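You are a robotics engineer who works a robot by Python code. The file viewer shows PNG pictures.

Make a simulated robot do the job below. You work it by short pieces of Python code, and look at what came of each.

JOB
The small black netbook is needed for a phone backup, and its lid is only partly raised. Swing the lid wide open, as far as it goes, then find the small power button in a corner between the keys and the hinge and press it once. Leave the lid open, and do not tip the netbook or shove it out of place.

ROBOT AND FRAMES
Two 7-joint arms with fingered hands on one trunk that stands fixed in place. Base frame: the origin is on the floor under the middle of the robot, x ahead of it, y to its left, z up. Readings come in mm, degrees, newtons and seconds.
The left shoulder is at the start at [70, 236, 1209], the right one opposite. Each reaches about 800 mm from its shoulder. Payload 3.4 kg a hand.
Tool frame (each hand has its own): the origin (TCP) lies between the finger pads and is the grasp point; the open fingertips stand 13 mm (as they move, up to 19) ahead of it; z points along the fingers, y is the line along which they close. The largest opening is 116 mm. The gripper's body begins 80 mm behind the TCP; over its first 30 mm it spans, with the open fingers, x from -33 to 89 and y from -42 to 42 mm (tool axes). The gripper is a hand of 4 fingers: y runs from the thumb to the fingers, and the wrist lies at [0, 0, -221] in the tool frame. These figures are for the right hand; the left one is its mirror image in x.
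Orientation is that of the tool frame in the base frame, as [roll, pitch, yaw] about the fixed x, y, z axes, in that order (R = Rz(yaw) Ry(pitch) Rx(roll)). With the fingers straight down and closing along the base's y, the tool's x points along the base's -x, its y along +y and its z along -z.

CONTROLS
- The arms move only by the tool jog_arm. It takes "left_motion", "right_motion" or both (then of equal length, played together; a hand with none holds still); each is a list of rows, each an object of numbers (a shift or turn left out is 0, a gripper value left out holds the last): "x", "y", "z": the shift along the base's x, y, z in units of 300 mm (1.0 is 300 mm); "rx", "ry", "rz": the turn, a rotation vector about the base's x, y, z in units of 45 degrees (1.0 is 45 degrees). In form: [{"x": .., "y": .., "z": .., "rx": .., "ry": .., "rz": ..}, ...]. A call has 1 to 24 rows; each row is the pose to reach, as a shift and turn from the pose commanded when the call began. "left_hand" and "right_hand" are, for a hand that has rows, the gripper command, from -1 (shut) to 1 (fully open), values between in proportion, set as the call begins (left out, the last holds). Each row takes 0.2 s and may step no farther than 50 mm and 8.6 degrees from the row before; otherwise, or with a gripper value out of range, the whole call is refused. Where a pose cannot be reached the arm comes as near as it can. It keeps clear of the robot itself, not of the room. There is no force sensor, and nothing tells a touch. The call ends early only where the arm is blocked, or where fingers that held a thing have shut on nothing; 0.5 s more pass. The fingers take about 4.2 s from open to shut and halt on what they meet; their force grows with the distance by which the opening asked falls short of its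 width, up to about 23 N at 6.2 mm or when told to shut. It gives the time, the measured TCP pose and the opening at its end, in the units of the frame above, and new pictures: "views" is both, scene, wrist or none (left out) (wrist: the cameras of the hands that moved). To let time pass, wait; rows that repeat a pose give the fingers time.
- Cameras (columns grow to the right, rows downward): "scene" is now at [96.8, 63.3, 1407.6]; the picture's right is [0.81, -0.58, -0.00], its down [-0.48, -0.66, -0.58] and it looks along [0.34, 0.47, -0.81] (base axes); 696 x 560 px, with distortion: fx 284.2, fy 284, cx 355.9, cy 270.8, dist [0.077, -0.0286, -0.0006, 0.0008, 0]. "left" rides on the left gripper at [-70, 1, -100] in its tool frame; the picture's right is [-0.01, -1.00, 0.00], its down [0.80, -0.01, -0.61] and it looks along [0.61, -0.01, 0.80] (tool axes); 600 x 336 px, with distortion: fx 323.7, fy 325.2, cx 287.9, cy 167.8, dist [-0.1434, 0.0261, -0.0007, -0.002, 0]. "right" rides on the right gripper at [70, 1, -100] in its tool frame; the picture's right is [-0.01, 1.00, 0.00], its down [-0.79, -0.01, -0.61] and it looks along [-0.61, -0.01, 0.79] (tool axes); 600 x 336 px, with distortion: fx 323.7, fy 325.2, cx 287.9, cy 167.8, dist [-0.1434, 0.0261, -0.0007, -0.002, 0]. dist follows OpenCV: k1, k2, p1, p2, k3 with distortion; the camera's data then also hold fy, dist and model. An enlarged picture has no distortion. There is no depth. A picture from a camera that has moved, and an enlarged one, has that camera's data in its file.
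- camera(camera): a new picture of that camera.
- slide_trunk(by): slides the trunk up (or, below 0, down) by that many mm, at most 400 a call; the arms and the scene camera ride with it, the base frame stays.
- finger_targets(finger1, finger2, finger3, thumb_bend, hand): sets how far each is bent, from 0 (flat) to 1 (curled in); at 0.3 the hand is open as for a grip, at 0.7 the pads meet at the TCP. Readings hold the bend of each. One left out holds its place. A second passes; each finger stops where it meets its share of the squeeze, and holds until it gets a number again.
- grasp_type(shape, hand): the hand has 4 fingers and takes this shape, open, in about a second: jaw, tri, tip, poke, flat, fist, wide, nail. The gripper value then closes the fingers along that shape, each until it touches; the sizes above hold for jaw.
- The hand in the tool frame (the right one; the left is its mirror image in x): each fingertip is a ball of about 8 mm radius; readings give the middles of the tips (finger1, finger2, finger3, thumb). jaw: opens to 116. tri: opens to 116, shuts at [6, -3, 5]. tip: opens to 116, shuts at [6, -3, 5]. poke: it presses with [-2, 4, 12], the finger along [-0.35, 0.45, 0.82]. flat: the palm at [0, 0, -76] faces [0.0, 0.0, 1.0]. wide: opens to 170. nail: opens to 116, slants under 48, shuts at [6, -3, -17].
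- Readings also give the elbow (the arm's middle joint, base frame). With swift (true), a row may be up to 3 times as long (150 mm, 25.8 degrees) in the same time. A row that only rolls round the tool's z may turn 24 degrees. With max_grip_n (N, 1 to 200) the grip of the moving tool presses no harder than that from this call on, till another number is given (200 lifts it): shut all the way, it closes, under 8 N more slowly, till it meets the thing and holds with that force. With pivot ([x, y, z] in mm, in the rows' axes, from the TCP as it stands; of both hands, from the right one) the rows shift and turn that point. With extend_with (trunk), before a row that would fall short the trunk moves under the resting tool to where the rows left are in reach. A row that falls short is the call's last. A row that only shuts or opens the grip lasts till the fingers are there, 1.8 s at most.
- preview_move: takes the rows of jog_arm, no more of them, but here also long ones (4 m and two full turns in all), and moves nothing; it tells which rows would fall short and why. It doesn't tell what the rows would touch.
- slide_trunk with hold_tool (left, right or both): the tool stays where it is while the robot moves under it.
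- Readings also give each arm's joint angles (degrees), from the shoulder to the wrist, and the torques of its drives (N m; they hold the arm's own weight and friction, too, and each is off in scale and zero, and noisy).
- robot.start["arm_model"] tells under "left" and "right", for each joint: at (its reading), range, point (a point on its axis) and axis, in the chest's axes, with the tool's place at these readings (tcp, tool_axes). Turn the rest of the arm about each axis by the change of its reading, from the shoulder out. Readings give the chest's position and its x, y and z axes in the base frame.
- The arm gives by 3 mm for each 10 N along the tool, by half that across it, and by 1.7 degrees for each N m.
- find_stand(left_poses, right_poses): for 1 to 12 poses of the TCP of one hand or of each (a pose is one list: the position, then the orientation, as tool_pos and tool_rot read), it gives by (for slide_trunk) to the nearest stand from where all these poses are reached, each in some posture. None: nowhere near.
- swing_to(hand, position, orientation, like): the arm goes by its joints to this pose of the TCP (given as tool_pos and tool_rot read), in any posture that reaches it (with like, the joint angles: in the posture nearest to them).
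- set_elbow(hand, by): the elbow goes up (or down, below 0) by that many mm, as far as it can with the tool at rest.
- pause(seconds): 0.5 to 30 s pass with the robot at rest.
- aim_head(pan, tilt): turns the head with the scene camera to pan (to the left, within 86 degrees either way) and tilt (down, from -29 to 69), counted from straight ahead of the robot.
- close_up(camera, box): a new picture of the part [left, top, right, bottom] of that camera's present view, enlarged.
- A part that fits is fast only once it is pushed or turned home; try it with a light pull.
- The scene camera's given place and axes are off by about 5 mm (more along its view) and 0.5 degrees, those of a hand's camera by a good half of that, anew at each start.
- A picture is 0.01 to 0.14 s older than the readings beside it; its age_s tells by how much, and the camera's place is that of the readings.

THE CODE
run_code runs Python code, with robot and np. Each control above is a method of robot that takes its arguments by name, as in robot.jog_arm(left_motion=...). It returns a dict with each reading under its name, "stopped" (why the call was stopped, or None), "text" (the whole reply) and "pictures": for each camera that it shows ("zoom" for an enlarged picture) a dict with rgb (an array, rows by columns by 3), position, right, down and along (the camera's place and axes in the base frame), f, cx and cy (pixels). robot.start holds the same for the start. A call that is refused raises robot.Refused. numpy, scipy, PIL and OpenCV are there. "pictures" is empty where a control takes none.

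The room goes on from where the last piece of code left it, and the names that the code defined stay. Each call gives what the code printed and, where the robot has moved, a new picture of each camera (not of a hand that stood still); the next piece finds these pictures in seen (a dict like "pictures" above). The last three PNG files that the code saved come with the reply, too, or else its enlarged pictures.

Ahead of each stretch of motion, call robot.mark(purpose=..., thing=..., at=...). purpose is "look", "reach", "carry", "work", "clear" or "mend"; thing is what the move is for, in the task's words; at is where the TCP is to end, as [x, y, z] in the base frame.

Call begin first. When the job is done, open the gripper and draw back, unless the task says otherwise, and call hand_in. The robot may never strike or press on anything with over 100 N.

Request:
begin()

```text
The code runs in /workdir/runs/start0.
time_s: 0.0
left_tool_pos: [327.1, 447.9, 1168.7]
left_tool_rot: [-179.9, -0.1, 180.0]
left_grip_width: 115.8
left_shape: jaw
left_bend: [0.3, 0.3, 0.3, 0.3]
left_fingertips: [[-19.2, 66.2, 5.1], [19.4, 65.9, 4.8], [18.2, -65.8, 4.9], [-19.2, -66.0, 5.3]]
left_joint angles: [31.3, 121.1, -15.7, 110.9, -58.4, 97.1, -79.9]
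left_joint torques: [3.49, 6.93, 5.12, -2.35, -0.05, -0.11, -0.03]
left_elbow: [25.5, 475.3, 1339.1]
right_tool_pos: [550.4, 18.7, 1168.1]
right_tool_rot: [179.9, -0.3, -179.9]
right_grip_width: 115.9
right_shape: jaw
right_bend: [0.3, 0.3, 0.3, 0.3]
right_fingertips: [[19.2, 65.9, 5.4], [-19.1, 65.9, 5.5], [-18.5, -66.4, 4.9], [19.6, -66.9, 4.5]]
right_joint angles: [116.2, -9.9, -106.5, 32.5, -58.7, 100.9, 131.6]
right_joint torques: [9.27, 1.84, 2.39, -3.41, 0.08, 0.01, 0.17]
right_elbow: [312.0, -163.0, 1319.3]
trunk travel left (down, up): [-716.0, 224.0]
chest position: [2.2, 1.9, 1209.0]
chest axes: [[1.0, 0.0004, -0.0023], [-0.0004, 1.0, -0.0018], [0.0022, 0.0018, 1.0]]
head pan, tilt: [54.3, 54.4]
at 0 s; pictures: scene, right, left
```

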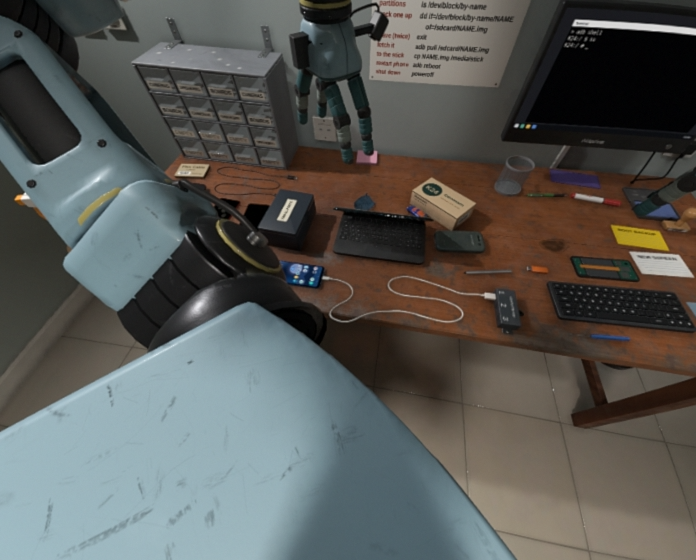

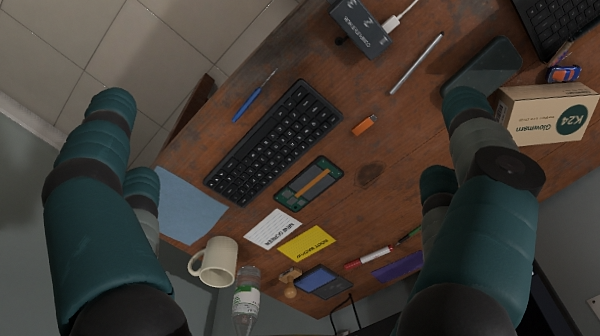

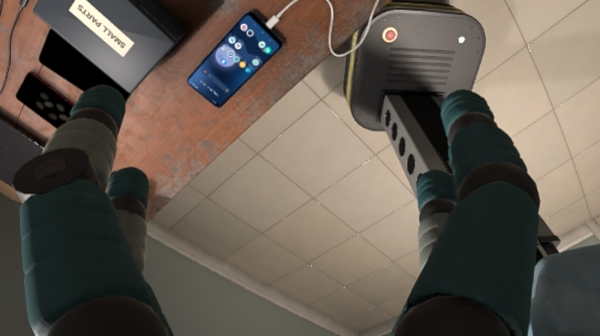

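```python
from PIL import Image
import cv2, json
print(robot.start.keys())
print(robot.start['arm_model'])
for k,p in robot.start['pictures'].items():
    print(k,{a:b for a,b in p.items() if a!='rgb'})
z=robot.close_up(camera='scene',box=[320,185,440,281])
Z0=z['pictures']['zoom']
print({a:b for a,b in Z0.items() if a!='rgb'},Z0['rgb'].shape)
z=robot.close_up(camera='scene',box=[240,130,520,350])
Z1=z['pictures']['zoom']
z=robot.close_up(camera='right',box=[480,0,600,100])
Z2=z['pictures']['zoom']
```

```text
dict_keys(['stopped', 'text', 'time_s', 'left_tool_pos', 'left_tool_rot', 'left_grip_width', 'left_shape', 'left_bend', 'left_fingertips', 'left_joint angles', 'left_joint torques', 'left_elbow', 'right_tool_pos', 'right_tool_rot', 'right_grip_width', 'right_shape', 'right_bend', 'right_fingertips', 'right_joint angles', 'right_joint torques', 'right_elbow', 'trunk travel left (down, up)', 'chest position', 'chest axes', 'head pan, tilt', 'pictures', 'arm_model'])
{'left': {'at': [31.26, 121.12, -15.71, 110.88, -58.44, 97.07, -79.87], 'range': [[-66.0, 170.0], [-23.0, 147.0], [-147.0, 147.0], [2.0, 144.0], [-164.0, 164.0], [-115.0, 115.0], [-172.0, 172.0]], 'point': [[67.3, 167.0, 0.5], [67.3, 233.9, 0.7], [45.2, 304.1, 37.0], [20.7, 471.8, 130.5], [117.9, 479.2, 157.7], [319.5, 443.2, 183.7], [319.7, 443.3, 128.7]], 'axis': [[0.0, -1.0, -0.0018], [0.8537, -0.0009, 0.5208], [0.2692, -0.8553, -0.4428], [0.1981, 0.4991, -0.8436], [-0.9766, 0.1745, -0.126], [0.1755, 0.9845, 0.0032], [-0.0035, -0.0027, 1.0]], 'slides': [False, False, False, False, False, False, False], 'tcp': [320.3, 443.8, -37.7], 'tool_axes': [[-1.0, -0.0003, -0.0035], [-0.0003, 1.0, 0.0027], [0.0035, 0.0027, -1.0]]}, 'right': {'at': [116.23, -9.9, -106.52, 32.47, -58.68, 100.93, 131.61], 'range': [[-66.0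, 170.0], [-23.0, 147.0], [-147.0, 147.0], [2.0, 144.0], [-164.0, 164.0], [-115.0, 115.0], [-172.0, 172.0]], 'point': [[67.3, -171.4, -0.1], [67.3, -238.3, -0.2], [139.7, -224.2, 35.7], [308.1, -164.4, 110.2], [393.4, -121.3, 143.6], [544.7, 13.2, 183.7], [544.9, 13.4, 128.7]], 'axis': [[0.0, -1.0, -0.0018], [0.4439, 0.0016, -0.8961], [0.8827, 0.1712, 0.4376], [-0.4694, 0.2786, 0.8379], [0.7331, 0.6518, 0.194], [-0.6644, 0.7474, -0.0003], [0.0036, 0.0028, -1.0]], 'slides': [False, False, False, False, False, False, False], 'tcp': [545.5, 13.9, -37.7], 'tool_axes': [[-1.0, -0.0005, -0.0036], [-0.0005, 1.0, 0.0028], [0.0036, 0.0028, -1.0]]}}
scene {'position': array([  96.8,   63.3, 1407.6]), 'right': array([ 8.125e-01, -5.830e-01, -8.000e-04]), 'down': array([-0.4751, -0.6613, -0.5805]), 'along': array([ 0.3379,  0.472 , -0.8143]), 'f': 284.2, 'cx': 355.9, 'cy': 270.8, 'fy': 284.0, 'dist': array([ 0.077 , -0.0286, -0.0006,  0.0008,  0.    ]), 'model': 'radial', 'age_s': 0.093}
right {'position': array([ 481.7,   20.3, 1267.9]), 'right': array([0.0088, 1.    , 0.0012]), 'down': array([ 0.795 , -0.0078,  0.6066]), 'along': array([ 0.6066, -0.0044, -0.7951]), 'f': 323.7, 'cx': 287.9, 'cy': 167.8, 'fy': 325.2, 'dist': array([-0.1434,  0.0261, -0.0007, -0.002 ,  0.    ]), 'model': 'radial', 'age_s': 0.086}
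left {'position': array([ 395.7,  448.4, 1269.3]), 'right': array([ 0.0111, -1.    ,  0.0011]), 'down': array([-0.7944, -0.0081,  0.6073]), 'along': array([-0.6072, -0.0076, -0.7945]), 'f': 323.7, 'cx': 287.9, 'cy': 167.8, 'fy': 325.2, 'dist': array([-0.1434,  0.0261, -0.0007, -0.002 ,  0.    ]), 'model': 'radial', 'age_s': 0.093}
{'position': array([  96.8,   63.3, 1407.6]), 'right': array([ 8.125e-01, -5.830e-01, -8.000e-04]), 'down': array([-0.4751, -0.6613, -0.5805]), 'along': array([ 0.3379,  0.472 , -0.8143]), 'f': 1656.8, 'cx': 208.9, 'cy': 499.4, 'age_s': 0.093} (562, 696, 3)
at 0 s; pictures: 002_zoom.png, 003_zoom.png, 004_zoom.png
```

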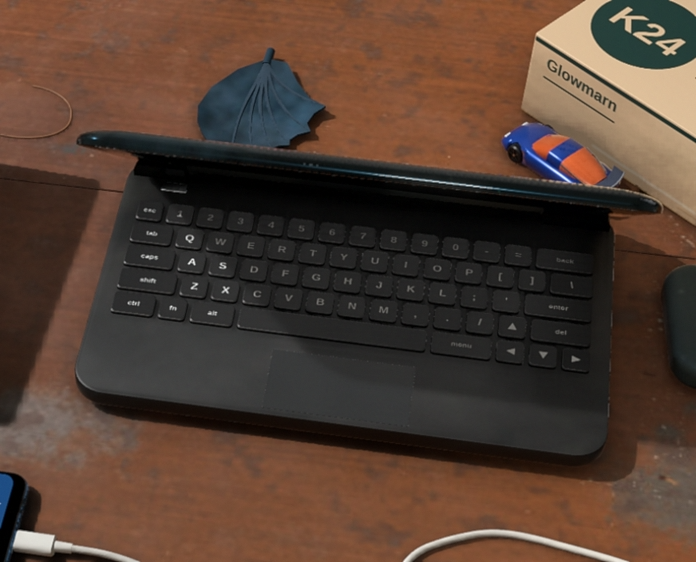

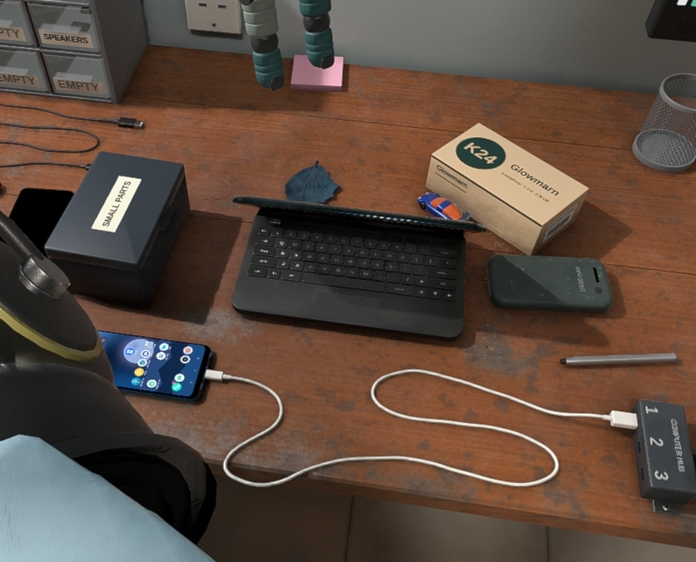

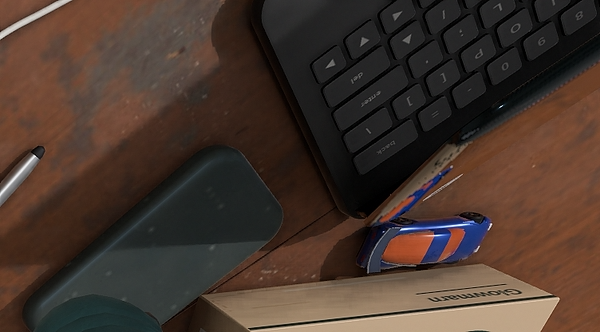

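```python
def ray(p,u,v):
    if 'dist' in p and p.get('dist') is not None:
        K=np.array([[p['f'],0,p['cx']],[0,p.get('fy',p['f']),p['cy']],[0,0,1.]])
        x,y=cv2.undistortPoints(np.array([[[u,v]]],float),K,np.array(p['dist'],float))[0,0]
    else:
        x=(u-p['cx'])/p['f']; y=(v-p['cy'])/p.get('fy',p['f'])
    d=np.array(p['along'])+x*np.array(p['right'])+y*np.array(p['down'])
    return np.array(p['position'],float),d/np.linalg.norm(d)
def tri(*obs):
    A=np.zeros((3,3));b=np.zeros(3);rs=[ray(*o) for o in obs]
    for o,d in rs:
        M=np.eye(3)-np.outer(d,d);A+=M;b+=M@o
    X=np.linalg.solve(A,b)
    return X.round(1),[round(float(np.linalg.norm(np.cross(X-o,d))),1) for o,d in rs]
def onz(p,u,v,z):
    o,d=ray(p,u,v);return o+d*(z-o[2])/d[2]
def proj(p,X):
    X=np.atleast_2d(X)-np.array(p['position'])
    c=np.stack([X@p['right'],X@p['down'],X@p['along']],1)
    K=np.array([[p['f'],0,p['cx']],[0,p.get('fy',p['f']),p['cy']],[0,0,1.]])
    return cv2.projectPoints(c,np.zeros(3),np.zeros(3),K,np.array(p.get('dist',np.zeros(5)),float))[0][:,0]
pairs={'right':((576,359),(331,64)),'down':((543,355),(365,42)),'up':((512,327),(408,39)),'del':((560,332),(355,79)),'enter':((560,308),(380,97)),'back':((564,260),(386,146)),'left':((511,351),(398,15))}
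for k,(a,b) in pairs.items(): print(k,tri((Z0,*a),(Z2,*b)))
print('stylus tip',tri((Z1,561,361),(Z2,42,148)))
z=robot.close_up(camera='scene',box=[330,200,370,232]);Z3=z['pictures']['zoom']
z=robot.close_up(camera='scene',box=[400,205,440,237]);Z4=z['pictures']['zoom']
z=robot.close_up(camera='right',box=[510,0,600,70]);Z5=z['pictures']['zoom']
def bright(p,name,g=0.55,s=1):
    im=(255*(p['rgb']/255.)**g).astype(np.uint8)
    if s!=1: im=cv2.resize(im,None,fx=s,fy=s,interpolation=cv2.INTER_CUBIC)
    Image.fromarray(im).save(name)
bright(Z3,'a.png');bright(Z4,'b.png');bright(Z5,'c.png',s=2)
```

```text
right (array([559.1, 394.8, 776.2]), [2.3, 2.3])
down (array([549. , 407.8, 774.7]), [2.9, 2.9])
up (array([548. , 429.8, 775.3]), [2.3, 2.3])
del (array([567. , 414.2, 773. ]), [2.1, 2.1])
enter (array([573.6, 423.5, 781.1]), [3.9, 3.9])
back (array([600.7, 448. , 775.4]), [1.6, 1.6])
left (array([537.1, 418.4, 775.1]), [2.4, 2.4])
stylus tip (array([602.9, 260.9, 763.1]), [2.3, 2.3])
at 0 s; pictures: a.png, b.png, c.png
```

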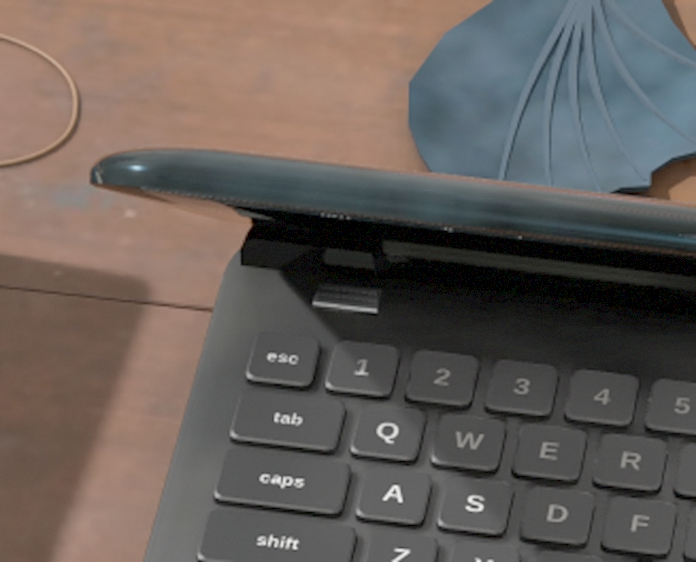

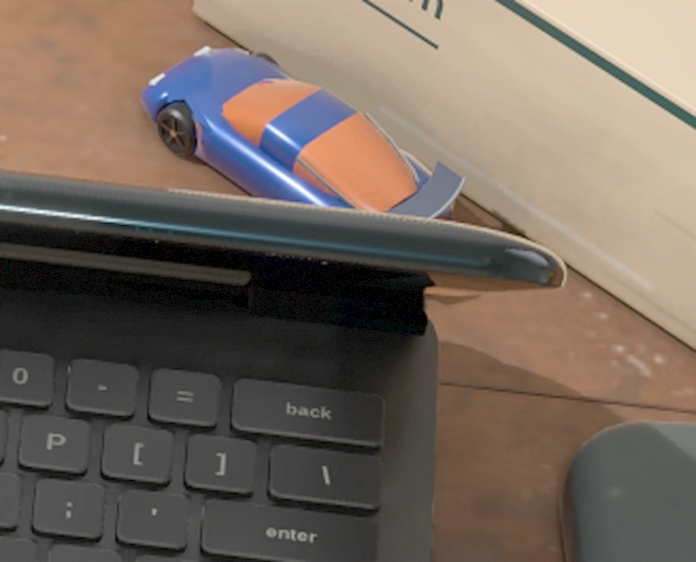

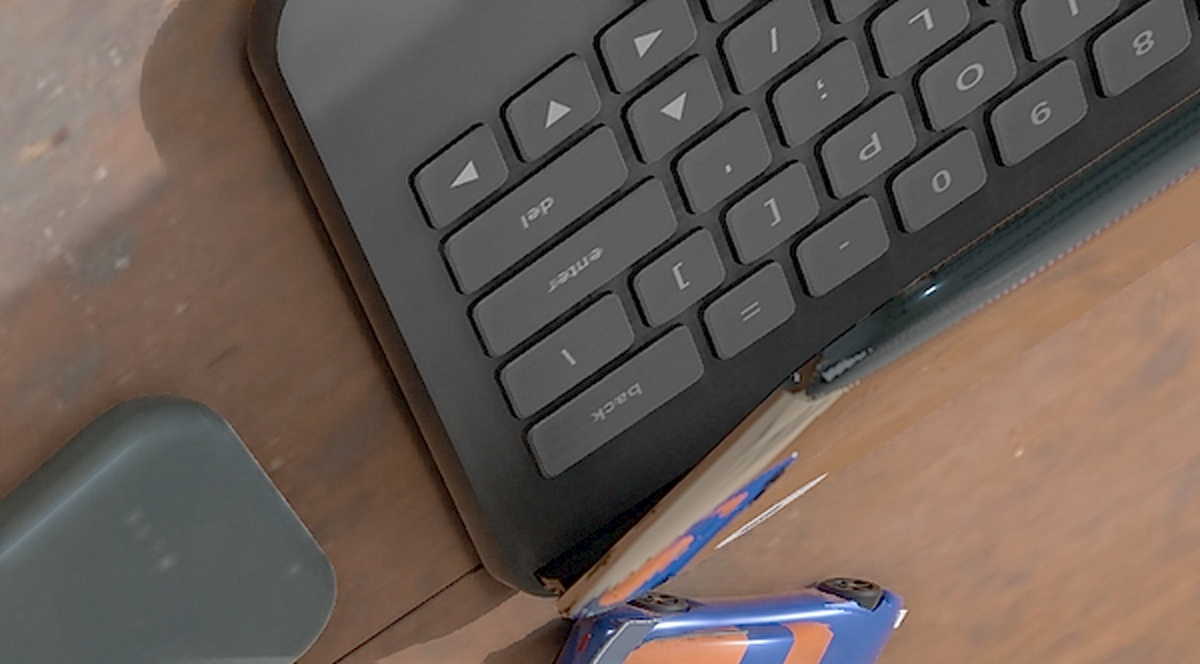

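```python
np.set_printoptions(precision=1,suppress=True)
zk=775
pts={'esc':(149,210),'back':(564,260),'ctrl':(133,303),'right':(576,359),'btn':(173,187),'FLedge':(100,392),'FRedge':(580,456),'L1':(79,355),'L2':(131,176),'R1':(607,430),'R2':(613,235),'hingeL':(136,175),'hingeR':(607,226),'1':(179,214),'0':(457,244)}
P={k:onz(Z0,*v,zk) for k,v in pts.items()}
for k in P: print(k,P[k])
e=P['right']-P['ctrl'];e/=np.linalg.norm(e);print(e*1000,np.degrees(np.arctan2(e[1],e[0])))
e=P['0']-P['1'];e/=np.linalg.norm(e);print(e*1000,np.degrees(np.arctan2(e[1],e[0])))
e=P['FRedge']-P['FLedge'];e/=np.linalg.norm(e);print(e*1000,np.degrees(np.arctan2(e[1],e[0])))
print('lid corner',tri((Z4,560,275),(Z5,812/2,372/2)))
print('car front wheel',tri((Z4,175,128),(Z5,848/2,592/2)))
print('box corner',tri((Z0,535,37),(Z2,559,297)))
for zz in (860,880,900,920):
    a=onz(Z3,91,175,zz);b=onz(Z4,566,272,zz);print(zz,a,b,np.linalg.norm(a-b))
```

```text
esc [444.2 603.4 775. ]
back [599.6 446.5 775. ]
ctrl [399.8 553.  775. ]
right [558.2 393.  775. ]
btn [464.7 610.2 775. ]
FLedge [353.6 513.9 775. ]
FRedge [518.1 347.2 775. ]
L1 [358.2 539.9 775. ]
L2 [451.  630.5 775. ]
R1 [539.5 351.2 775. ]
R2 [633.  444.8 775. ]
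hingeL [453.6 629.6 775. ]
hingeR [635.1 451.5 775. ]
1 [455.6 591.5 775. ]
0 [561.7 488.  775. ]
[ 703.6 -710.6    0. ] -45.28261189854742
[ 715.9 -698.2    0. ] -44.2836812982169
[ 702.5 -711.7    0. ] -45.37567852348628
lid corner (array([570. , 380.2, 885.3]), [2.3, 2.3])
car front wheel (array([644.8, 533.2, 762.4]), [1.6, 1.6])
box corner (array([674.1, 560. , 812.8]), [2.3, 2.3])
860 [395.8 589.4 860. ] [592.  392.9 860. ] 277.6919586088965
880 [384.9 570.2 880. ] [573.9 380.8 880. ] 267.5498125676658
900 [374. 551. 900.] [555.8 368.8 900. ] 257.4076665264351
920 [363.  531.8 920. ] [537.7 356.8 920. ] 247.26552048520438
at 0 s; pictures: none, as the robot has not moved
```

```python
U=np.array([0.7045,-0.7097,0]);V=np.array([0.7097,0.7045,0]);W=np.array([0,0,1.])
B=np.stack([U,V,W],1)
def nb(X): return np.asarray(X)@B
def bs(q): return np.asarray(q,float)@B.T
for k in P: print(k,nb(P[k]))
robot.mark(purpose='reach',thing='netbook lid',at=[float(x) for x in bs([0,655,868])])
r=robot.grasp_type(shape='poke',hand='left')
print(r['text'])
z=robot.close_up(camera='scene',box=[250,0,450,180]);Z6=z['pictures']['zoom']
```

```text
esc [-115.2  740.3  775. ]
back [105.5 740.1 775. ]
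ctrl [-110.9  673.3  775. ]
right [114.3 673.  775. ]
btn [-105.7  759.7  775. ]
FLedge [-115.6  613.   775. ]
FRedge [118.6 612.3 775. ]
L1 [-130.8  634.6  775. ]
L2 [-129.8  764.2  775. ]
R1 [130.9 630.3 775. ]
R2 [130.3 762.6 775. ]
hingeL [-127.2  765.5  775. ]
hingeR [127.  768.8 775. ]
1 [-98.9 740.  775. ]
0 [ 49.4 742.4 775. ]
time_s: 1.6
left_tool_pos: [327.3, 447.5, 1168.9]
left_tool_rot: [-179.9, -0.1, 180.0]
left_grip_width: 0.1
left_shape: poke
left_bend: [0.71, 0.73, 0.73, 0.7]
left_fingertips: [[-18.9, 15.2, -15.9], [19.3, 11.6, -17.4], [19.0, -12.0, -18.6], [-3.5, 1.0, 4.3]]
left_joint angles: [31.1, 121.1, -15.6, 110.8, -58.4, 97.1, -79.8]
left_joint torques: [3.53, 6.94, 5.11, -2.49, -0.08, -0.11, -0.03]
left_elbow: [25.5, 475.3, 1339.1]
right_tool_pos: [550.4, 18.2, 1168.5]
right_tool_rot: [-180.0, -0.3, -179.9]
right_grip_width: 115.9
right_shape: jaw
right_bend: [0.3, 0.3, 0.3, 0.3]
right_fingertips: [[19.2, 65.9, 5.4], [-19.1, 65.9, 5.5], [-18.5, -66.4, 4.9], [19.6, -66.9, 4.5]]
right_joint angles: [116.2, -10.0, -106.5, 32.2, -58.7, 101.1, 131.4]
right_joint torques: [9.15, 1.7, 2.82, -3.11, 0.14, 0.02, 0.14]
right_elbow: [310.5, -160.9, 1319.7]
trunk travel left (down, up): [-716.0, 224.0]
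chest position: [2.2, 1.9, 1209.0]
chest axes: [[1.0, 0.0, -0.0022], [0.0, 1.0, -0.0018], [0.0022, 0.0018, 1.0]]
head pan, tilt: [54.3, 54.4]
at 2 s; pictures: scene, left, 009_zoom.png
```

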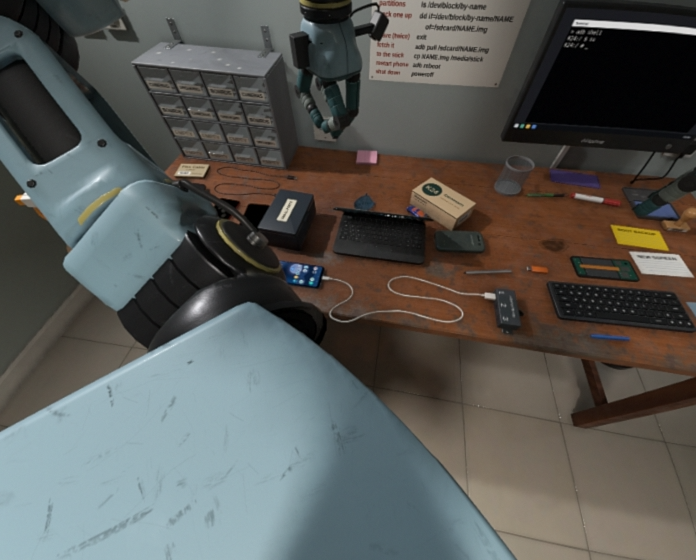

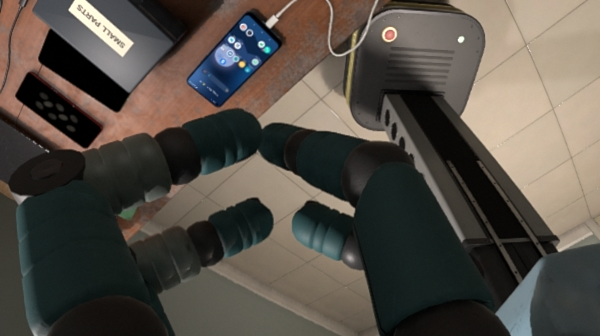

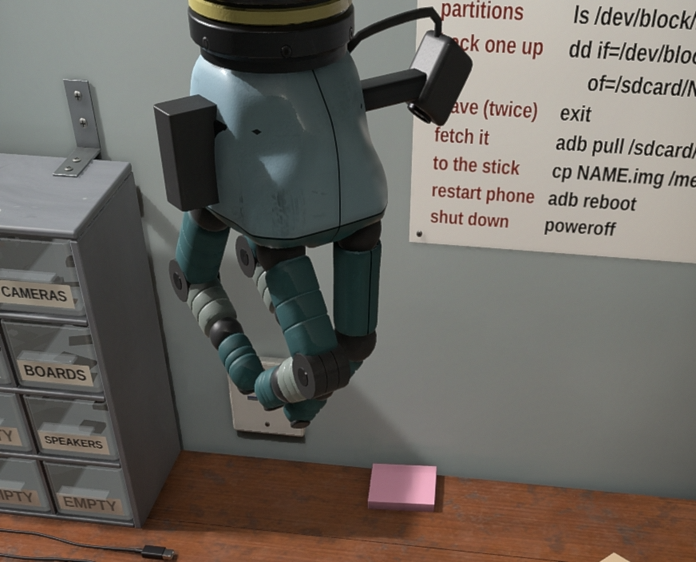

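```python
from scipy.spatial.transform import Rotation as Rot, Slerp
def onu(p,a,b,u):
    o,d=ray(p,a,b);return nb(o+d*(u-o@U)/(d@U))
for nm,(a,b) in {'lid low':(565,612),'lid top':(812,372),'hinge blk':(540,575),'base rear':(520,590)}.items():
    print(nm,onu(Z5,a/2,b/2,130))
def Rtool(pitch,yaw=0):
    p=np.radians(pitch);y=np.radians(yaw)
    F=V*np.cos(y)-U*np.sin(y)
    z=F*np.cos(p)-W*np.sin(p); x=-(F*np.sin(p)+W*np.cos(p))
    return np.stack([x,np.cross(z,x),z],1)
TIP=np.array([-3.5,1.0,4.3])
cmd={'p':np.array([327.2,447.7,1168.8]),'R':Rot.from_euler('xyz',[-179.9,-0.1,180],degrees=True).as_matrix()}
def pose(tipq,pitch,yaw=0):
    R=Rtool(pitch,yaw);return bs(tipq)-R@TIP,R
def rows_of(ps):
    out=[]
    for p,R in ps:
        d=(p-cmd['p'])/300; w=Rot.from_matrix(R@cmd['R'].T).as_rotvec(degrees=True)/45
        out.append(dict(x=float(d[0]),y=float(d[1]),z=float(d[2]),rx=float(w[0]),ry=float(w[1]),rz=float(w[2])))
    return out
def line(a,b,n,ease=True):
    sl=Slerp([0,1],Rot.from_matrix([a[1],b[1]]));out=[]
    for i in range(1,n+1):
        t=i/n
        if ease: t=0.5*t+0.5*(0.5-0.5*np.cos(np.pi*t))
        t=min(t,1.)
        out.append((a[0]+(b[0]-a[0])*t,sl(t).as_matrix()))
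    return out
def here(): return cmd['p'].copy(),cmd['R'].copy()
def tipnow(r):
    R=Rot.from_euler('xyz',r['left_tool_rot'],degrees=True).as_matrix()
    return nb(np.array(r['left_tool_pos'])+R@np.array(r['left_fingertips'][3]))
def go(ps,**k):
    r=robot.jog_arm(left_motion=rows_of(ps),**k)
    if r['stopped'] is None: cmd['p'],cmd['R']=ps[-1][0].copy(),ps[-1][1].copy()
    else: print('STOPPED',r['text'])
    print('tip',tipnow(r),'err',np.array(r['left_tool_pos'])-cmd['p'],'thumb',r['left_fingertips'][3],'\n q',r['left_joint angles'],'tau',r['left_joint torques'],'elbow',r['left_elbow'],'chest',r['chest position'])
    return r
A1=pose([-25,585,950],30)
A2=pose([-20,625,872],15)
print(robot.preview_move(left_motion=rows_of(line(here(),A1,12)+line(A1,A2,4)+[pose([-20,660,868],15),pose([-20,770,930],25),pose([-20,880,895],45),pose([-105,760,800],70)]))['text'])
```

```text
lid low [130.  775.3 785.7]
lid top [130.  676.  884.4]
hinge blk [130.  765.6 782.7]
base rear [130.  774.7 772.4]
left hand would fall short: row 7, 8, 9, 10, 11, 12, 13, 14, 15, 16, 17, 18, 19, 20 (row 7: joint 4 at its end (1 is at the shoulder); short by 17.0 mm and 6.0 degrees; another posture of the arm reaches the last pose; with extend_with the robot looks for a place from which the rows are in reach)
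left fingertips at the last pose, as now bent (base frame): [[458.0, 624.0, 824.0], [434.0, 597.0, 812.0], [451.0, 579.0, 814.0], [462.0, 609.0, 800.0]]
at 2 s; pictures: scene
```

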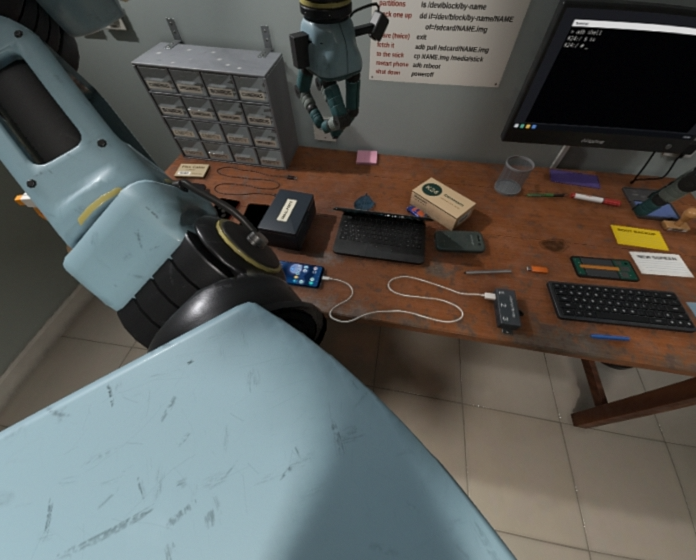

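```python
M=robot.start['arm_model']['left']
CH=np.array(robot.start['chest position']);CA=np.array(robot.start['chest axes']).T
def fk(q):
    R=np.eye(3);t=np.zeros(3);pts=[];axs=[]
    for i in range(7):
        p=np.array(M['point'][i]);a=np.array(M['axis'][i])
        pts.append(R@p+t);axs.append(R@a)
        Ri=Rot.from_rotvec(a/np.linalg.norm(a)*np.radians(q[i]-M['at'][i])).as_matrix()
        t=R@(p-Ri@p)+t;R=R@Ri
    return CA@(R@np.array(M['tcp'])+t)+CH,CA@R@np.array(M['tool_axes']).T,np.array(pts)@CA.T+CH,np.array(axs)@CA.T
for q4 in (20,40,60,110,125,130,135,140,144):
    q=list(M['at']);q[3]=q4;_,_,pp,_=fk(q);print(q4,np.linalg.norm(pp[5]-pp[1]).round())
SH=pp[1]
def wd(ps): return np.array([np.linalg.norm(p-221*R[:,2]-SH) for p,R in ps])
print(wd(line(here(),A1,12)))
from scipy.interpolate import PchipInterpolator
t0=nb(cmd['p']+cmd['R']@TIP);print(t0)
def spl(keys,ns):
    keys=np.array(keys,float);t=np.r_[0,np.cumsum(ns)]
    f=PchipInterpolator(t,keys)
    return [pose(k[:3],k[3],k[4]) for k in f(np.arange(1,t[-1]+1))]
path=spl([[*t0,90,-44.8],[-25,605,1010,72,-12],[0,615,920,48,5]],[7,6])
path2=spl([[0,615,920,48,5],[0,625,872,28,5],[0,645,866,17,5]],[4,3])
print(wd(path),wd(path2))
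print(robot.preview_move(left_motion=rows_of(path+path2+[pose([0,660,868],15,5),pose([0,770,930],25,5),pose([0,880,895],45),pose([-105,760,800],70)]))['text'])
```

```text
20 578.0
40 562.0
60 529.0
110 379.0
125 318.0
130 297.0
135 275.0
140 253.0
144 235.0
[366.2 347.5 324.4 298.  270.5 245.1 225.8 215.8 216.  223.9 235.6 247.2]
[ -85.5  550.8 1164.5]
[372.8 366.1 359.2 351.9 344.3 336.4 328.1 320.1 313.3 308.2 305.2 304.7
 306.6] [310.8 320.2 331.9 343.2 354.5 366.9 379.1]
left hand would fall short: row 17, 18, 19, 20, 21, 22, 23, 24 (row 17: joint 1, 2 at its end (1 is at the shoulder); short by 4.0 mm and 2.0 degrees; another posture of the arm reaches the last pose; with extend_with the robot looks for a place from which the rows are in reach)
left fingertips at the last pose, as now bent (base frame): [[458.0, 624.0, 824.0], [434.0, 597.0, 812.0], [451.0, 579.0, 814.0], [462.0, 609.0, 800.0]]
at 2 s; pictures: scene
```

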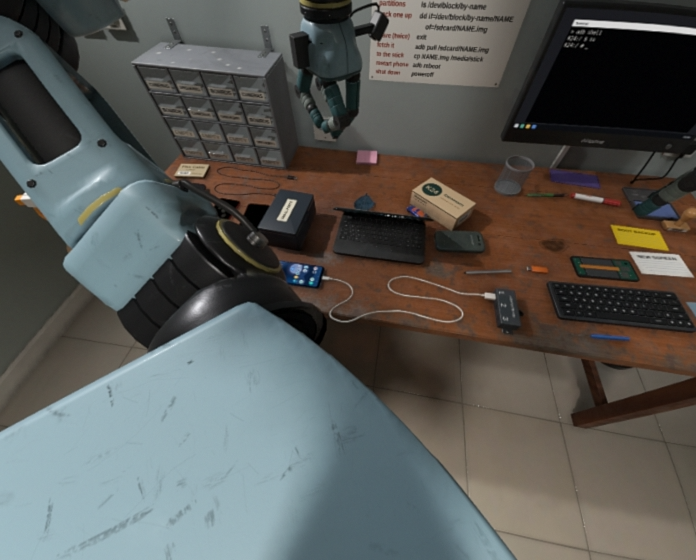

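```python
from scipy.optimize import least_squares
LIM=np.array(M['range'])
def ik(ps,q0,w=0.02):
    def f(q):
        p,R,_,_=fk(q)
        return np.r_[p-ps[0],3*Rot.from_matrix(R@ps[1].T).as_rotvec(degrees=True),w*(q-q0)]
    s=least_squares(f,np.clip(q0,LIM[:,0]+3,LIM[:,1]-3),bounds=(LIM[:,0]+2,LIM[:,1]-2))
    return s.x,np.linalg.norm(s.fun[:6])
rng=np.random.default_rng(0)
for nm,ps in {'start':here(),'under':pose([-10,660,868],17),'end':pose([-10,880,895],40),'btn':pose([-105,760,783],65)}.items():
    print(nm);sol=[]
    for i in range(30):
        q,e=ik(ps,rng.uniform(LIM[:,0],LIM[:,1]),0.002)
        if e<1: sol.append(q)
    for q in sorted(sol,key=lambda q:q[1]): print('  ',q,'elbow',nb(fk(q)[2][3]))
```

```text
start
   [ 103.9  -21.    69.4  109.6 -112.  -108.9   -4.7] elbow [ 112.7  344.9 1282.2]
   [ 146.3  -21.   110.6  109.6   39.4   79.6 -163.6] elbow [  42.8  274.4 1423.7]
   [ 146.3  -21.   110.6  109.6   39.4   79.6 -163.6] elbow [  42.8  274.4 1423.7]
   [ 146.3  -21.   110.6  109.6   39.4   79.6 -163.6] elbow [  42.8  274.4 1423.7]
   [ 103.9  -21.    69.4  109.6 -112.  -108.9   -4.7] elbow [ 112.7  344.9 1282.2]
   [ 149.8  -19.6  114.   109.6   36.2   77.6 -161. ] elbow [  30.7  270.3 1433.4]
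   [ 168.    -8.1  131.5  109.6   15.4   69.2 -143. ] elbow [ -52.9  256.7 1472.8]
   [  43.1  101.8  -15.5  109.6  109.  -113.   107.6] elbow [-318.8  395.8 1263.4]
   [ 43.1 101.8 -15.6 109.6 -71.  113.  -72.5] elbow [-318.8  395.8 1263.4]
   [ 43.1 101.8 -15.6 109.6 -71.  113.  -72.5] elbow [-318.8  395.8 1263.4]
   [ 43.1 101.8 -15.6 109.6 -71.  113.  -72.5] elbow [-318.8  395.8 1263.4]
   [ 43.1 101.8 -15.6 109.6 -71.  113.  -72.5] elbow [-318.8  395.8 1263.4]
   [ 33.7 112.8 -13.4 109.6 -64.  103.5 -76.6] elbow [-321.9  372.  1307.6]
   [ 24.4 130.9 -17.  109.6 128.9 -89.1  94.2] elbow [-301.8  332.  1377.7]
   [ 22.5 135.  -18.3 109.6 -47.8  86.  -88.4] elbow [-292.8  323.1 1392.5]
   [ 17.7 145.  -21.7 109.6 -39.   79.4 -95.5] elbow [-264.9  302.8 1424.8]
under
   [ -8.8 -21.   30.2 110.7 139.2  21.5 -61.1] elbow [-69.4 144.8 947.9]
   [ -8.8 -21.   30.2 110.7 139.2  21.5 -61.1] elbow [-69.4 144.8 947.9]
   [-10.4 -18.5  28.  110.7 136.6  23.3 -55.9] elbow [-81.9 147.5 945.2]
   [-14.4  -9.8  21.3 110.7 131.3  29.6 -42.4] elbow [-121.9  160.1  939.8]
   [-15.3  -7.4  19.6 110.7 -49.5 -31.3 140.6] elbow [-132.5  164.6  939.2]
   [-21.   25.1   0.2 110.7 -47.1 -54.4 170. ] elbow [-244.4  253.1  967.6]
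   [-21.   25.1   0.2 110.7 -47.1 -54.4 170. ] elbow [-244.4  253.1  967.6]
   [ -9.6  58.5 -29.1 110.7 147.   75.   16.4] elbow [-279.7  373.7 1052.4]
   [  86.7   61.8 -145.   110.7   -5.5  -88.5 -125.8] elbow [-184.   480.6 1177.4]
   [ 29.4  71.4 -77.3 110.7 158.7  83.5  33.2] elbow [-253.   435.3 1113.2]
   [ 45.8  71.7 -95.9 110.7 162.   85.1  37.7] elbow [-241.   448.  1128.4]
   [ 37.7  71.8 -86.7 110.7 160.4  84.3  35.5] elbow [-247.1  441.9 1121. ]
end
   [ 70.8  -0.9  94.6  59.2 -50.3 -29.8  57.1] elbow [  45.7  415.6 1116.7]
   [ 61.8  -0.4  79.7  59.2 -43.6 -35.7  67.4] elbow [  34.5  406.8 1084.4]
   [  60.9   -0.3   78.1   59.2  137.2   36.3 -111.6] elbow [  32.8  406.  1081.1]
   [ 57.4   0.7  72.2  59.2 -39.9 -38.5  72.4] elbow [  25.3  403.6 1069.4]
   [ 52.7   2.6  63.9  59.2 -35.6 -41.3  78.2] elbow [  12.3  401.2 1054.2]
   [ 46.6   6.4  52.5  59.2 -29.2 -44.8  86.2] elbow [  -9.9  400.  1036.7]
   [ 46.5   6.4  52.4  59.2 150.9  44.8 -93.8] elbow [ -10.1  400.  1036.5]
   [ 42.8   9.6  44.8  59.2 -24.6 -46.8  91.8] elbow [ -27.2  400.7 1027.6]
   [ 38.2  15.   34.2  59.3 162.   49.1 -80.3] elbow [ -53.5  403.8 1019.6]
   [ 38.2  15.   34.2  59.3 162.   49.1 -80.3] elbow [ -53.5  403.8 1019.6]
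   [ 38.2  15.   34.2  59.3 162.   49.1 -80.3] elbow [ -53.5  403.8 1019.6]
   [ 36.8  17.2  30.4  59.2 -15.5 -49.8 102.7] elbow [ -63.4  405.5 1018.2]
   [ 34.7  21.1  23.8  59.2 -11.2 -50.7 107.8] elbow [ -80.5  409.2 1017.7]
   [ 31.2  37.9  -3.1  59.2   5.7 -51.5 127.6] elbow [-140.7  429.9 1038.5]
   [ 35.2  49.4 -25.6  59.3  17.3 -49.3 141.3] elbow [-169.2  447.7 1071. ]
   [  35.7   50.   -27.1   59.3 -162.    49.1  -38. ] elbow [-170.4  448.7 1073.2]
   [  38.2   52.7  -34.2   59.3 -159.    48.2  -34.4] elbow [-175.   453.4 1083.5]
   [  43.    56.   -45.2   59.3 -155.    46.7  -29.5] elbow [-179.5  459.7 1098.7]
   [  90.8   57.2 -130.2   59.2 -132.6   32.5    0.1] elbow [-155.6  487.3 1192.8]
   [  88.8   58.  -126.3   59.2 -133.6   33.3   -1.4] elbow [-158.7  486.6 1188.7]
   [  85.3   59.2 -119.8   59.2 -135.2   34.7   -3.8] elbow [-163.5  485.3 1181.8]
   [  84.2   59.5 -117.8   59.2 -135.7   35.2   -4.6] elbow [-164.9  484.8 1179.6]
   [  83.9   59.6 -117.2   59.2 -135.9   35.3   -4.8] elbow [-165.2  484.7 1179. ]
   [ 69.7  61.4 -92.9  59.2  38.2 -39.6 167.1] elbow [-176.7  478.4 1153.6]
   [  68.    61.5  -90.1   59.3 -142.4   40.   -13.8] elbow [-177.5  477.5 1150.8]
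btn
   [ 50.2  -0.6  83.   72.7 -37.6 -61.9  59.2] elbow [  12.9  384.4 1036.6]
   [  42.7    1.    73.3   72.8  149.9   65.8 -114.4] elbow [  -6.9  373.8 1014. ]
   [  42.6    1.    73.1   72.8  150.    65.9 -114.3] elbow [  -7.2  373.6 1013.7]
   [ 37.4   3.   66.3  72.7 -24.6 -68.2  70.6] elbow [ -24.6  367.4 1000.1]
   [  75.1    3.5  115.1   72.8  119.4   44.5 -139.5] elbow [  33.9  429.2 1127.6]
   [  35.2    4.    63.4   72.8  157.9   69.1 -107.3] elbow [-32.9 365.1 994.9]
   [  77.6    4.7  118.4   72.8  117.    42.3 -141.2] elbow [  31.7  434.3 1137.6]
   [ 23.4  12.1  47.   72.7  -7.5 -72.4  85.9] elbow [-87.7 357.2 975.5]
   [ 22.9  12.6  46.2  72.7  -6.7 -72.5  86.6] elbow [-90.7 357.1 975.1]
   [ 95.6  20.6 145.   72.7 -85.9 -21.5  28. ] elbow [ -20.6  472.3 1210.2]
   [ 15.7  20.7  34.9  72.8   4.4 -72.6  96.7] elbow [-134.3  358.3  974.7]
   [  8.4  33.2  20.3  72.8  19.  -70.  109.9] elbow [-188.9  368.7  992. ]
   [  4.1  50.9   0.1  72.8  36.8 -62.4 125.6] elbow [-240.3  394.  1039.1]
   [ 17.2  70.2 -37.4  72.8  55.4 -49.  141. ] elbow [-258.9  430.8 1111.6]
   [  90.2   71.7 -136.3   72.8   75.6  -30.4  154.1] elbow [-224.6  468.2 1188.7]
   [  79.6   74.2 -121.2   72.8 -108.1   33.9  -27.8] elbow [-234.5  462.6 1176.8]
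   [  74.6   74.9 -114.4   72.8 -109.4   35.2  -28.6] elbow [-237.8  460.3 1172. ]
   [  38.4   75.1  -67.7   72.8 -117.6   42.9  -33.9] elbow [-253.2  445.1 1140.6]
at 2 s; pictures: none, as the robot has not moved
```

```python
def Rtool(pitch,yaw=0,roll=90):
    p=np.radians(pitch);y=np.radians(yaw)
    F=V*np.cos(y)-U*np.sin(y)
    z=F*np.cos(p)-W*np.sin(p); x=-(F*np.sin(p)+W*np.cos(p))
    return np.stack([x,np.cross(z,x),z],1)@Rot.from_euler('z',roll,degrees=True).as_matrix()
def pose(tipq,pitch,yaw=0,roll=90):
    R=Rtool(pitch,yaw,roll);return bs(tipq)-R@TIP,R
qn=np.array(r['left_joint angles'])
for nm,ps in {'S1':pose([-15,620,965],35),'S2':pose([-15,615,945],35),'S3':pose([-15,620,960],45)}.items():
  for seed in ([-20,45,-10,125,-30,-60,90],[-20,70,-20,125,-30,-60,90]):
    q,e=ik(ps,np.array(seed,float),0.01)
    print(nm,q,round(e,2),wd([ps]))
    for t in np.linspace(0,1,7):
        p,R,pp,_=fk(qn+(q-qn)*t)
        print('    tcp',nb(p),'elbow',nb(pp[3]),'wrist',nb(pp[5]))
for nm,ps in {'under':pose([-10,665,866],15),'mid':pose([-10,765,930],25),'end':pose([-10,880,895],40),'btn':pose([-105,760,783],70)}.items():
    q,e=ik(ps,q,0.01);print(nm,q,e)
```

```text
S1 [-24.5  50.7   9.8 136.8  -0.9 -85.5  70.8] 0.0 [267.5]
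    tcp [ -89.2  542.8 1169.7] elbow [-319.9  350.5 1338.7] wrist [ -89.2  542.7 1391.1]
    tcp [  71.9  525.6 1135.2] elbow [-307.   394.4 1298.8] wrist [ -44.5  547.7 1322.2]
    tcp [ 183.1  506.6 1163.4] elbow [-296.7  421.3 1247.4] wrist [ -14.9  536.9 1257.9]
    tcp [ 220.9  539.3 1202.2] elbow [-291.1  428.6 1189.9] wrist [   0.7  516.  1202.1]
    tcp [ 186.8  611.4 1184.8] elbow [-290.7  415.7 1132.6] wrist [   4.   489.8 1156.5]
    tcp [  98.   656.8 1090.9] elbow [-295.1  383.5 1082. ] wrist [  -3.   462.  1120.7]
    tcp [-18.5 615.9 966.6] elbow [-302.3  335.1 1043.3] wrist [ -18.5  434.5 1093.6]
S1 [-27.9  62.    9.5 136.8   3.8 -85.2  81.4] 0.0 [267.5]
    tcp [ -89.2  542.8 1169.7] elbow [-319.9  350.5 1338.7] wrist [ -89.2  542.7 1391.1]
    tcp [  66.8  526.5 1134.8] elbow [-306.4  390.8 1306.8] wrist [ -45.3  547.1 1324.6]
    tcp [ 176.7  509.4 1156. ] elbow [-296.7  417.4 1264.3] wrist [ -16.3  536.9 1261.1]
    tcp [ 218.3  540.5 1186.2] elbow [-292.5  428.2 1215.8] wrist [  -1.   516.7 1204.9]
    tcp [ 189.9  608.1 1165.9] elbow [-294.6  422.2 1166.5] wrist [   2.3  490.9 1158.1]
    tcp [ 103.2  651.5 1078.1] elbow [-302.5  400.  1121.6] wrist [  -4.2  462.7 1121.2]
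    tcp [-18.5 615.9 966.6] elbow [-314.9  363.4 1086.1] wrist [ -18.5  434.5 1093.6]
S2 [-26.1  50.2   7.2 135.6  -4.1 -83.3  73.4] 0.0 [272.8]
    tcp [ -89.2  542.8 1169.7] elbow [-319.9  350.5 1338.7] wrist [ -89.2  542.7 1391.1]
    tcp [  68.7  527.4 1130. ] elbow [-306.7  394.9 1298.3] wrist [ -44.9  549.8 1318.7]
    tcp [ 179.7  509.1 1150.3] elbow [-296.4  421.8 1246. ] wrist [ -15.4  539.9 1250.3]
    tcp [ 220.3  540.1 1182. ] elbow [-291.1  428.3 1187.6] wrist [   0.1  518.4 1190.3]
    tcp [ 189.2  609.  1161.5] elbow [-291.5  413.9 1129.9] wrist [   3.4  490.4 1141. ]
    tcp [ 100.8  652.4 1068.5] elbow [-296.7  379.9 1079.5] wrist [  -3.4  460.  1102.4]
    tcp [-18.5 610.9 946.6] elbow [-304.7  329.4 1042. ] wrist [ -18.5  429.5 1073.6]
S2 [-28.8  63.2   5.6 135.6   0.9 -83.6  85.5] 0.0 [272.8]
    tcp [ -89.2  542.8 1169.7] elbow [-319.9  350.5 1338.7] wrist [ -89.2  542.7 1391.1]
    tcp [  62.7  529.  1130. ] elbow [-306.3  390.6 1307.3] wrist [ -46.3  549.2 1321.6]
    tcp [ 171.6  513.7 1142.8] elbow [-296.6  417.2 1265.4] wrist [ -17.8  540.1 1254.3]
    tcp [ 215.5  543.2 1164.9] elbow [-292.6  428.1 1217.5] wrist [  -2.7  519.7 1194.1]
    tcp [ 190.2  606.8 1140.7] elbow [-294.9  422.5 1168.8] wrist [   0.8  492.1 1143.4]
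    tcp [ 104.7  647.  1054.1] elbow [-303.2  400.7 1124.5] wrist [  -5.1  461.2 1103.3]
    tcp [-18.5 610.9 946.6] elbow [-316.   364.7 1089.5] wrist [ -18.5  429.5 1073.6]
S3 [-19.2  51.9  12.7 134.2  13.9 -90.5  66.1] 0.0 [279.3]
    tcp [ -89.2  542.8 1169.7] elbow [-319.9  350.5 1338.7] wrist [ -89.2  542.7 1391.1]
    tcp [  78.4  523.7 1149.4] elbow [-307.9  392.9 1299.8] wrist [ -46.9  547.2 1330.5]
    tcp [ 187.4  511.6 1196.2] elbow [-297.7  419.8 1250.2] wrist [ -18.1  539.  1274. ]
    tcp [ 215.4  559.1 1241.4] elbow [-290.9  429.1 1194.7] wrist [  -2.3  522.8 1224.3]
    tcp [ 173.   640.1 1211.5] elbow [-288.2  419.9 1138.6] wrist [   1.9  502.7 1182.4]
    tcp [  85.6  677.3 1097. ] elbow [-289.4  392.9 1087.1] wrist [  -4.   481.3 1147.5]
    tcp [-18.5 616.2 962.3] elbow [-293.3  350.2 1045.2] wrist [ -18.5  459.6 1118.8]
S3 [-23.5  62.3  13.  134.2  19.1 -87.7  75.5] 0.0 [279.3]
    tcp [ -89.2  542.8 1169.7] elbow [-319.9  350.5 1338.7] wrist [ -89.2  542.7 1391.1]
    tcp [  73.1  523.1 1147.8] elbow [-307.2  389.7 1307.1] wrist [ -47.1  546.6 1332.3]
    tcp [ 181.7  511.1 1186.4] elbow [-297.7  416.1 1265.7] wrist [ -18.8  538.7 1276.2]
    tcp [ 215.7  555.6 1223.7] elbow [-292.8  427.9 1218.4] wrist [  -3.2  523.  1226. ]
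    tcp [ 180.3  632.6 1192.8] elbow [-293.2  424.1 1169.7] wrist [   0.9  503.2 1183.1]
    tcp [  93.8  669.9 1085.7] elbow [-298.8  404.9 1124.3] wrist [  -4.7  481.6 1147.5]
    tcp [-18.5 616.2 962.3] elbow [-308.6  371.7 1086.5] wrist [ -18.5  459.6 1118.8]
under [-16.5  49.3 -17.7 109.1 -40.6 -68.7 100.7] 0.00561679825471306
mid [ -2.   59.3 -11.1 103.   -7.  -62.4  81.7] 0.002984367760525971
end [ 33.   46.6 -17.8  59.3  14.5 -50.1  46.5] 0.006054240592127737
btn [ 10.2  53.9  -5.8  66.9  44.1 -64.8  32.4] 0.002689752961147493
at 2 s; pictures: none, as the robot has not moved
```

```python
S=pose([10,620,975],30)
q,e=ik(S,np.array([-20,45,0,130,-10,-80,70.]),0.01);print(q,e)
eul=Rot.from_matrix(S[1]).as_euler('xyz',degrees=True)
robot.mark(purpose='reach',thing='netbook lid',at=[float(x) for x in S[0]])
try:
    r=robot.swing_to(hand='left',position=[float(x) for x in S[0]],orientation=[float(x) for x in eul],like=[float(x) for x in q])
    print(r['text']);cmd['p'],cmd['R']=S[0].copy(),S[1].copy();print(tipnow(r))
except robot.Refused as ex: print('refused',ex)
```

```text
[-16.6  45.8   1.1 135.7 -11.2 -87.1  68.8] 0.0005117187045811484
time_s: 5.2
left_tool_pos: [443.0, 429.8, 975.9]
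left_tool_rot: [120.2, 0.1, 134.9]
left_grip_width: 0.1
left_shape: poke
left_bend: [0.73, 0.73, 0.73, 0.19]
left_fingertips: [[-19.2, 13.1, -20.6], [18.4, 13.9, -20.8], [19.7, -13.1, -21.1], [-0.4, 1.5, 5.8]]
left_joint angles: [-17.0, 43.5, 2.2, 136.3, -12.1, -86.8, 66.7]
left_joint torques: [4.54, 4.55, 3.68, 3.85, -0.83, 0.13, 0.02]
left_elbow: [38.3, 424.6, 1009.7]
right_tool_pos: [550.4, 18.8, 1168.0]
right_tool_rot: [-180.0, -0.3, -179.9]
right_grip_width: 115.9
right_shape: jaw
right_bend: [0.3, 0.3, 0.3, 0.3]
right_fingertips: [[19.2, 65.9, 5.4], [-19.1, 65.9, 5.5], [-18.5, -66.4, 4.9], [19.6, -66.9, 4.5]]
right_joint angles: [116.2, -10.3, -106.5, 31.8, -58.7, 101.2, 131.4]
right_joint torques: [9.79, 2.04, 2.31, -2.71, 0.08, -0.05, 0.17]
right_elbow: [309.8, -158.6, 1318.0]
trunk travel left (down, up): [-716.0, 224.0]
chest position: [2.4, 1.5, 1208.6]
chest axes: [[1.0, 0.0, -0.0024], [0.0, 1.0, -0.0015], [0.0024, 0.0015, 1.0]]
head pan, tilt: [54.3, 54.4]
[  7.5 623.  974.3]
at 5 s; pictures: scene, left
```

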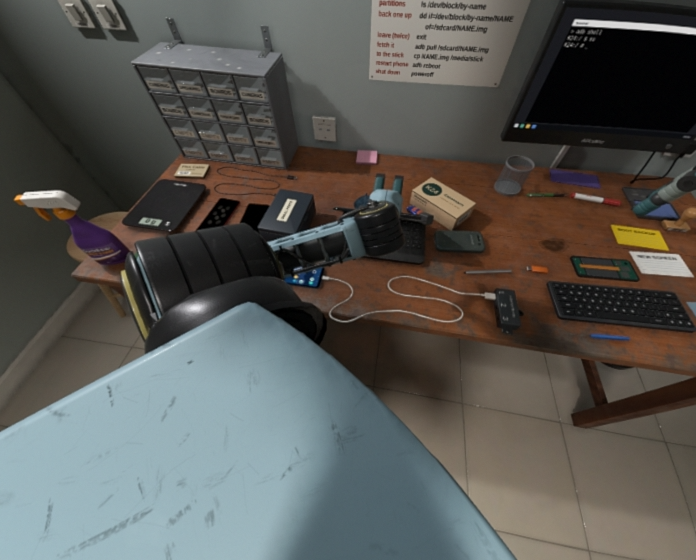

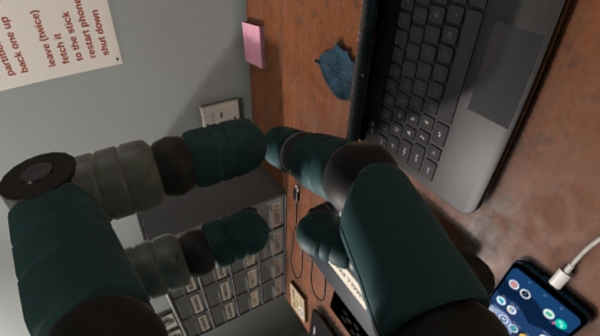

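```python
TIP=np.array([-0.4,1.5,5.8])
L0=seen['left']
LA=robot.close_up(camera='left',box=[320,0,560,135])['pictures']['zoom']
LB=robot.close_up(camera='left',box=[310,85,550,220])['pictures']['zoom']
LC=robot.close_up(camera='left',box=[310,45,420,107])['pictures']['zoom']
print(nb(L0['position']))
bright(LA,'a.png',s=2);bright(LB,'b.png',s=2);bright(LC,'c.png',s=2)
```

```text
[  76.3  531.7 1027.5]
at 5 s; pictures: a.png, b.png, c.png
```

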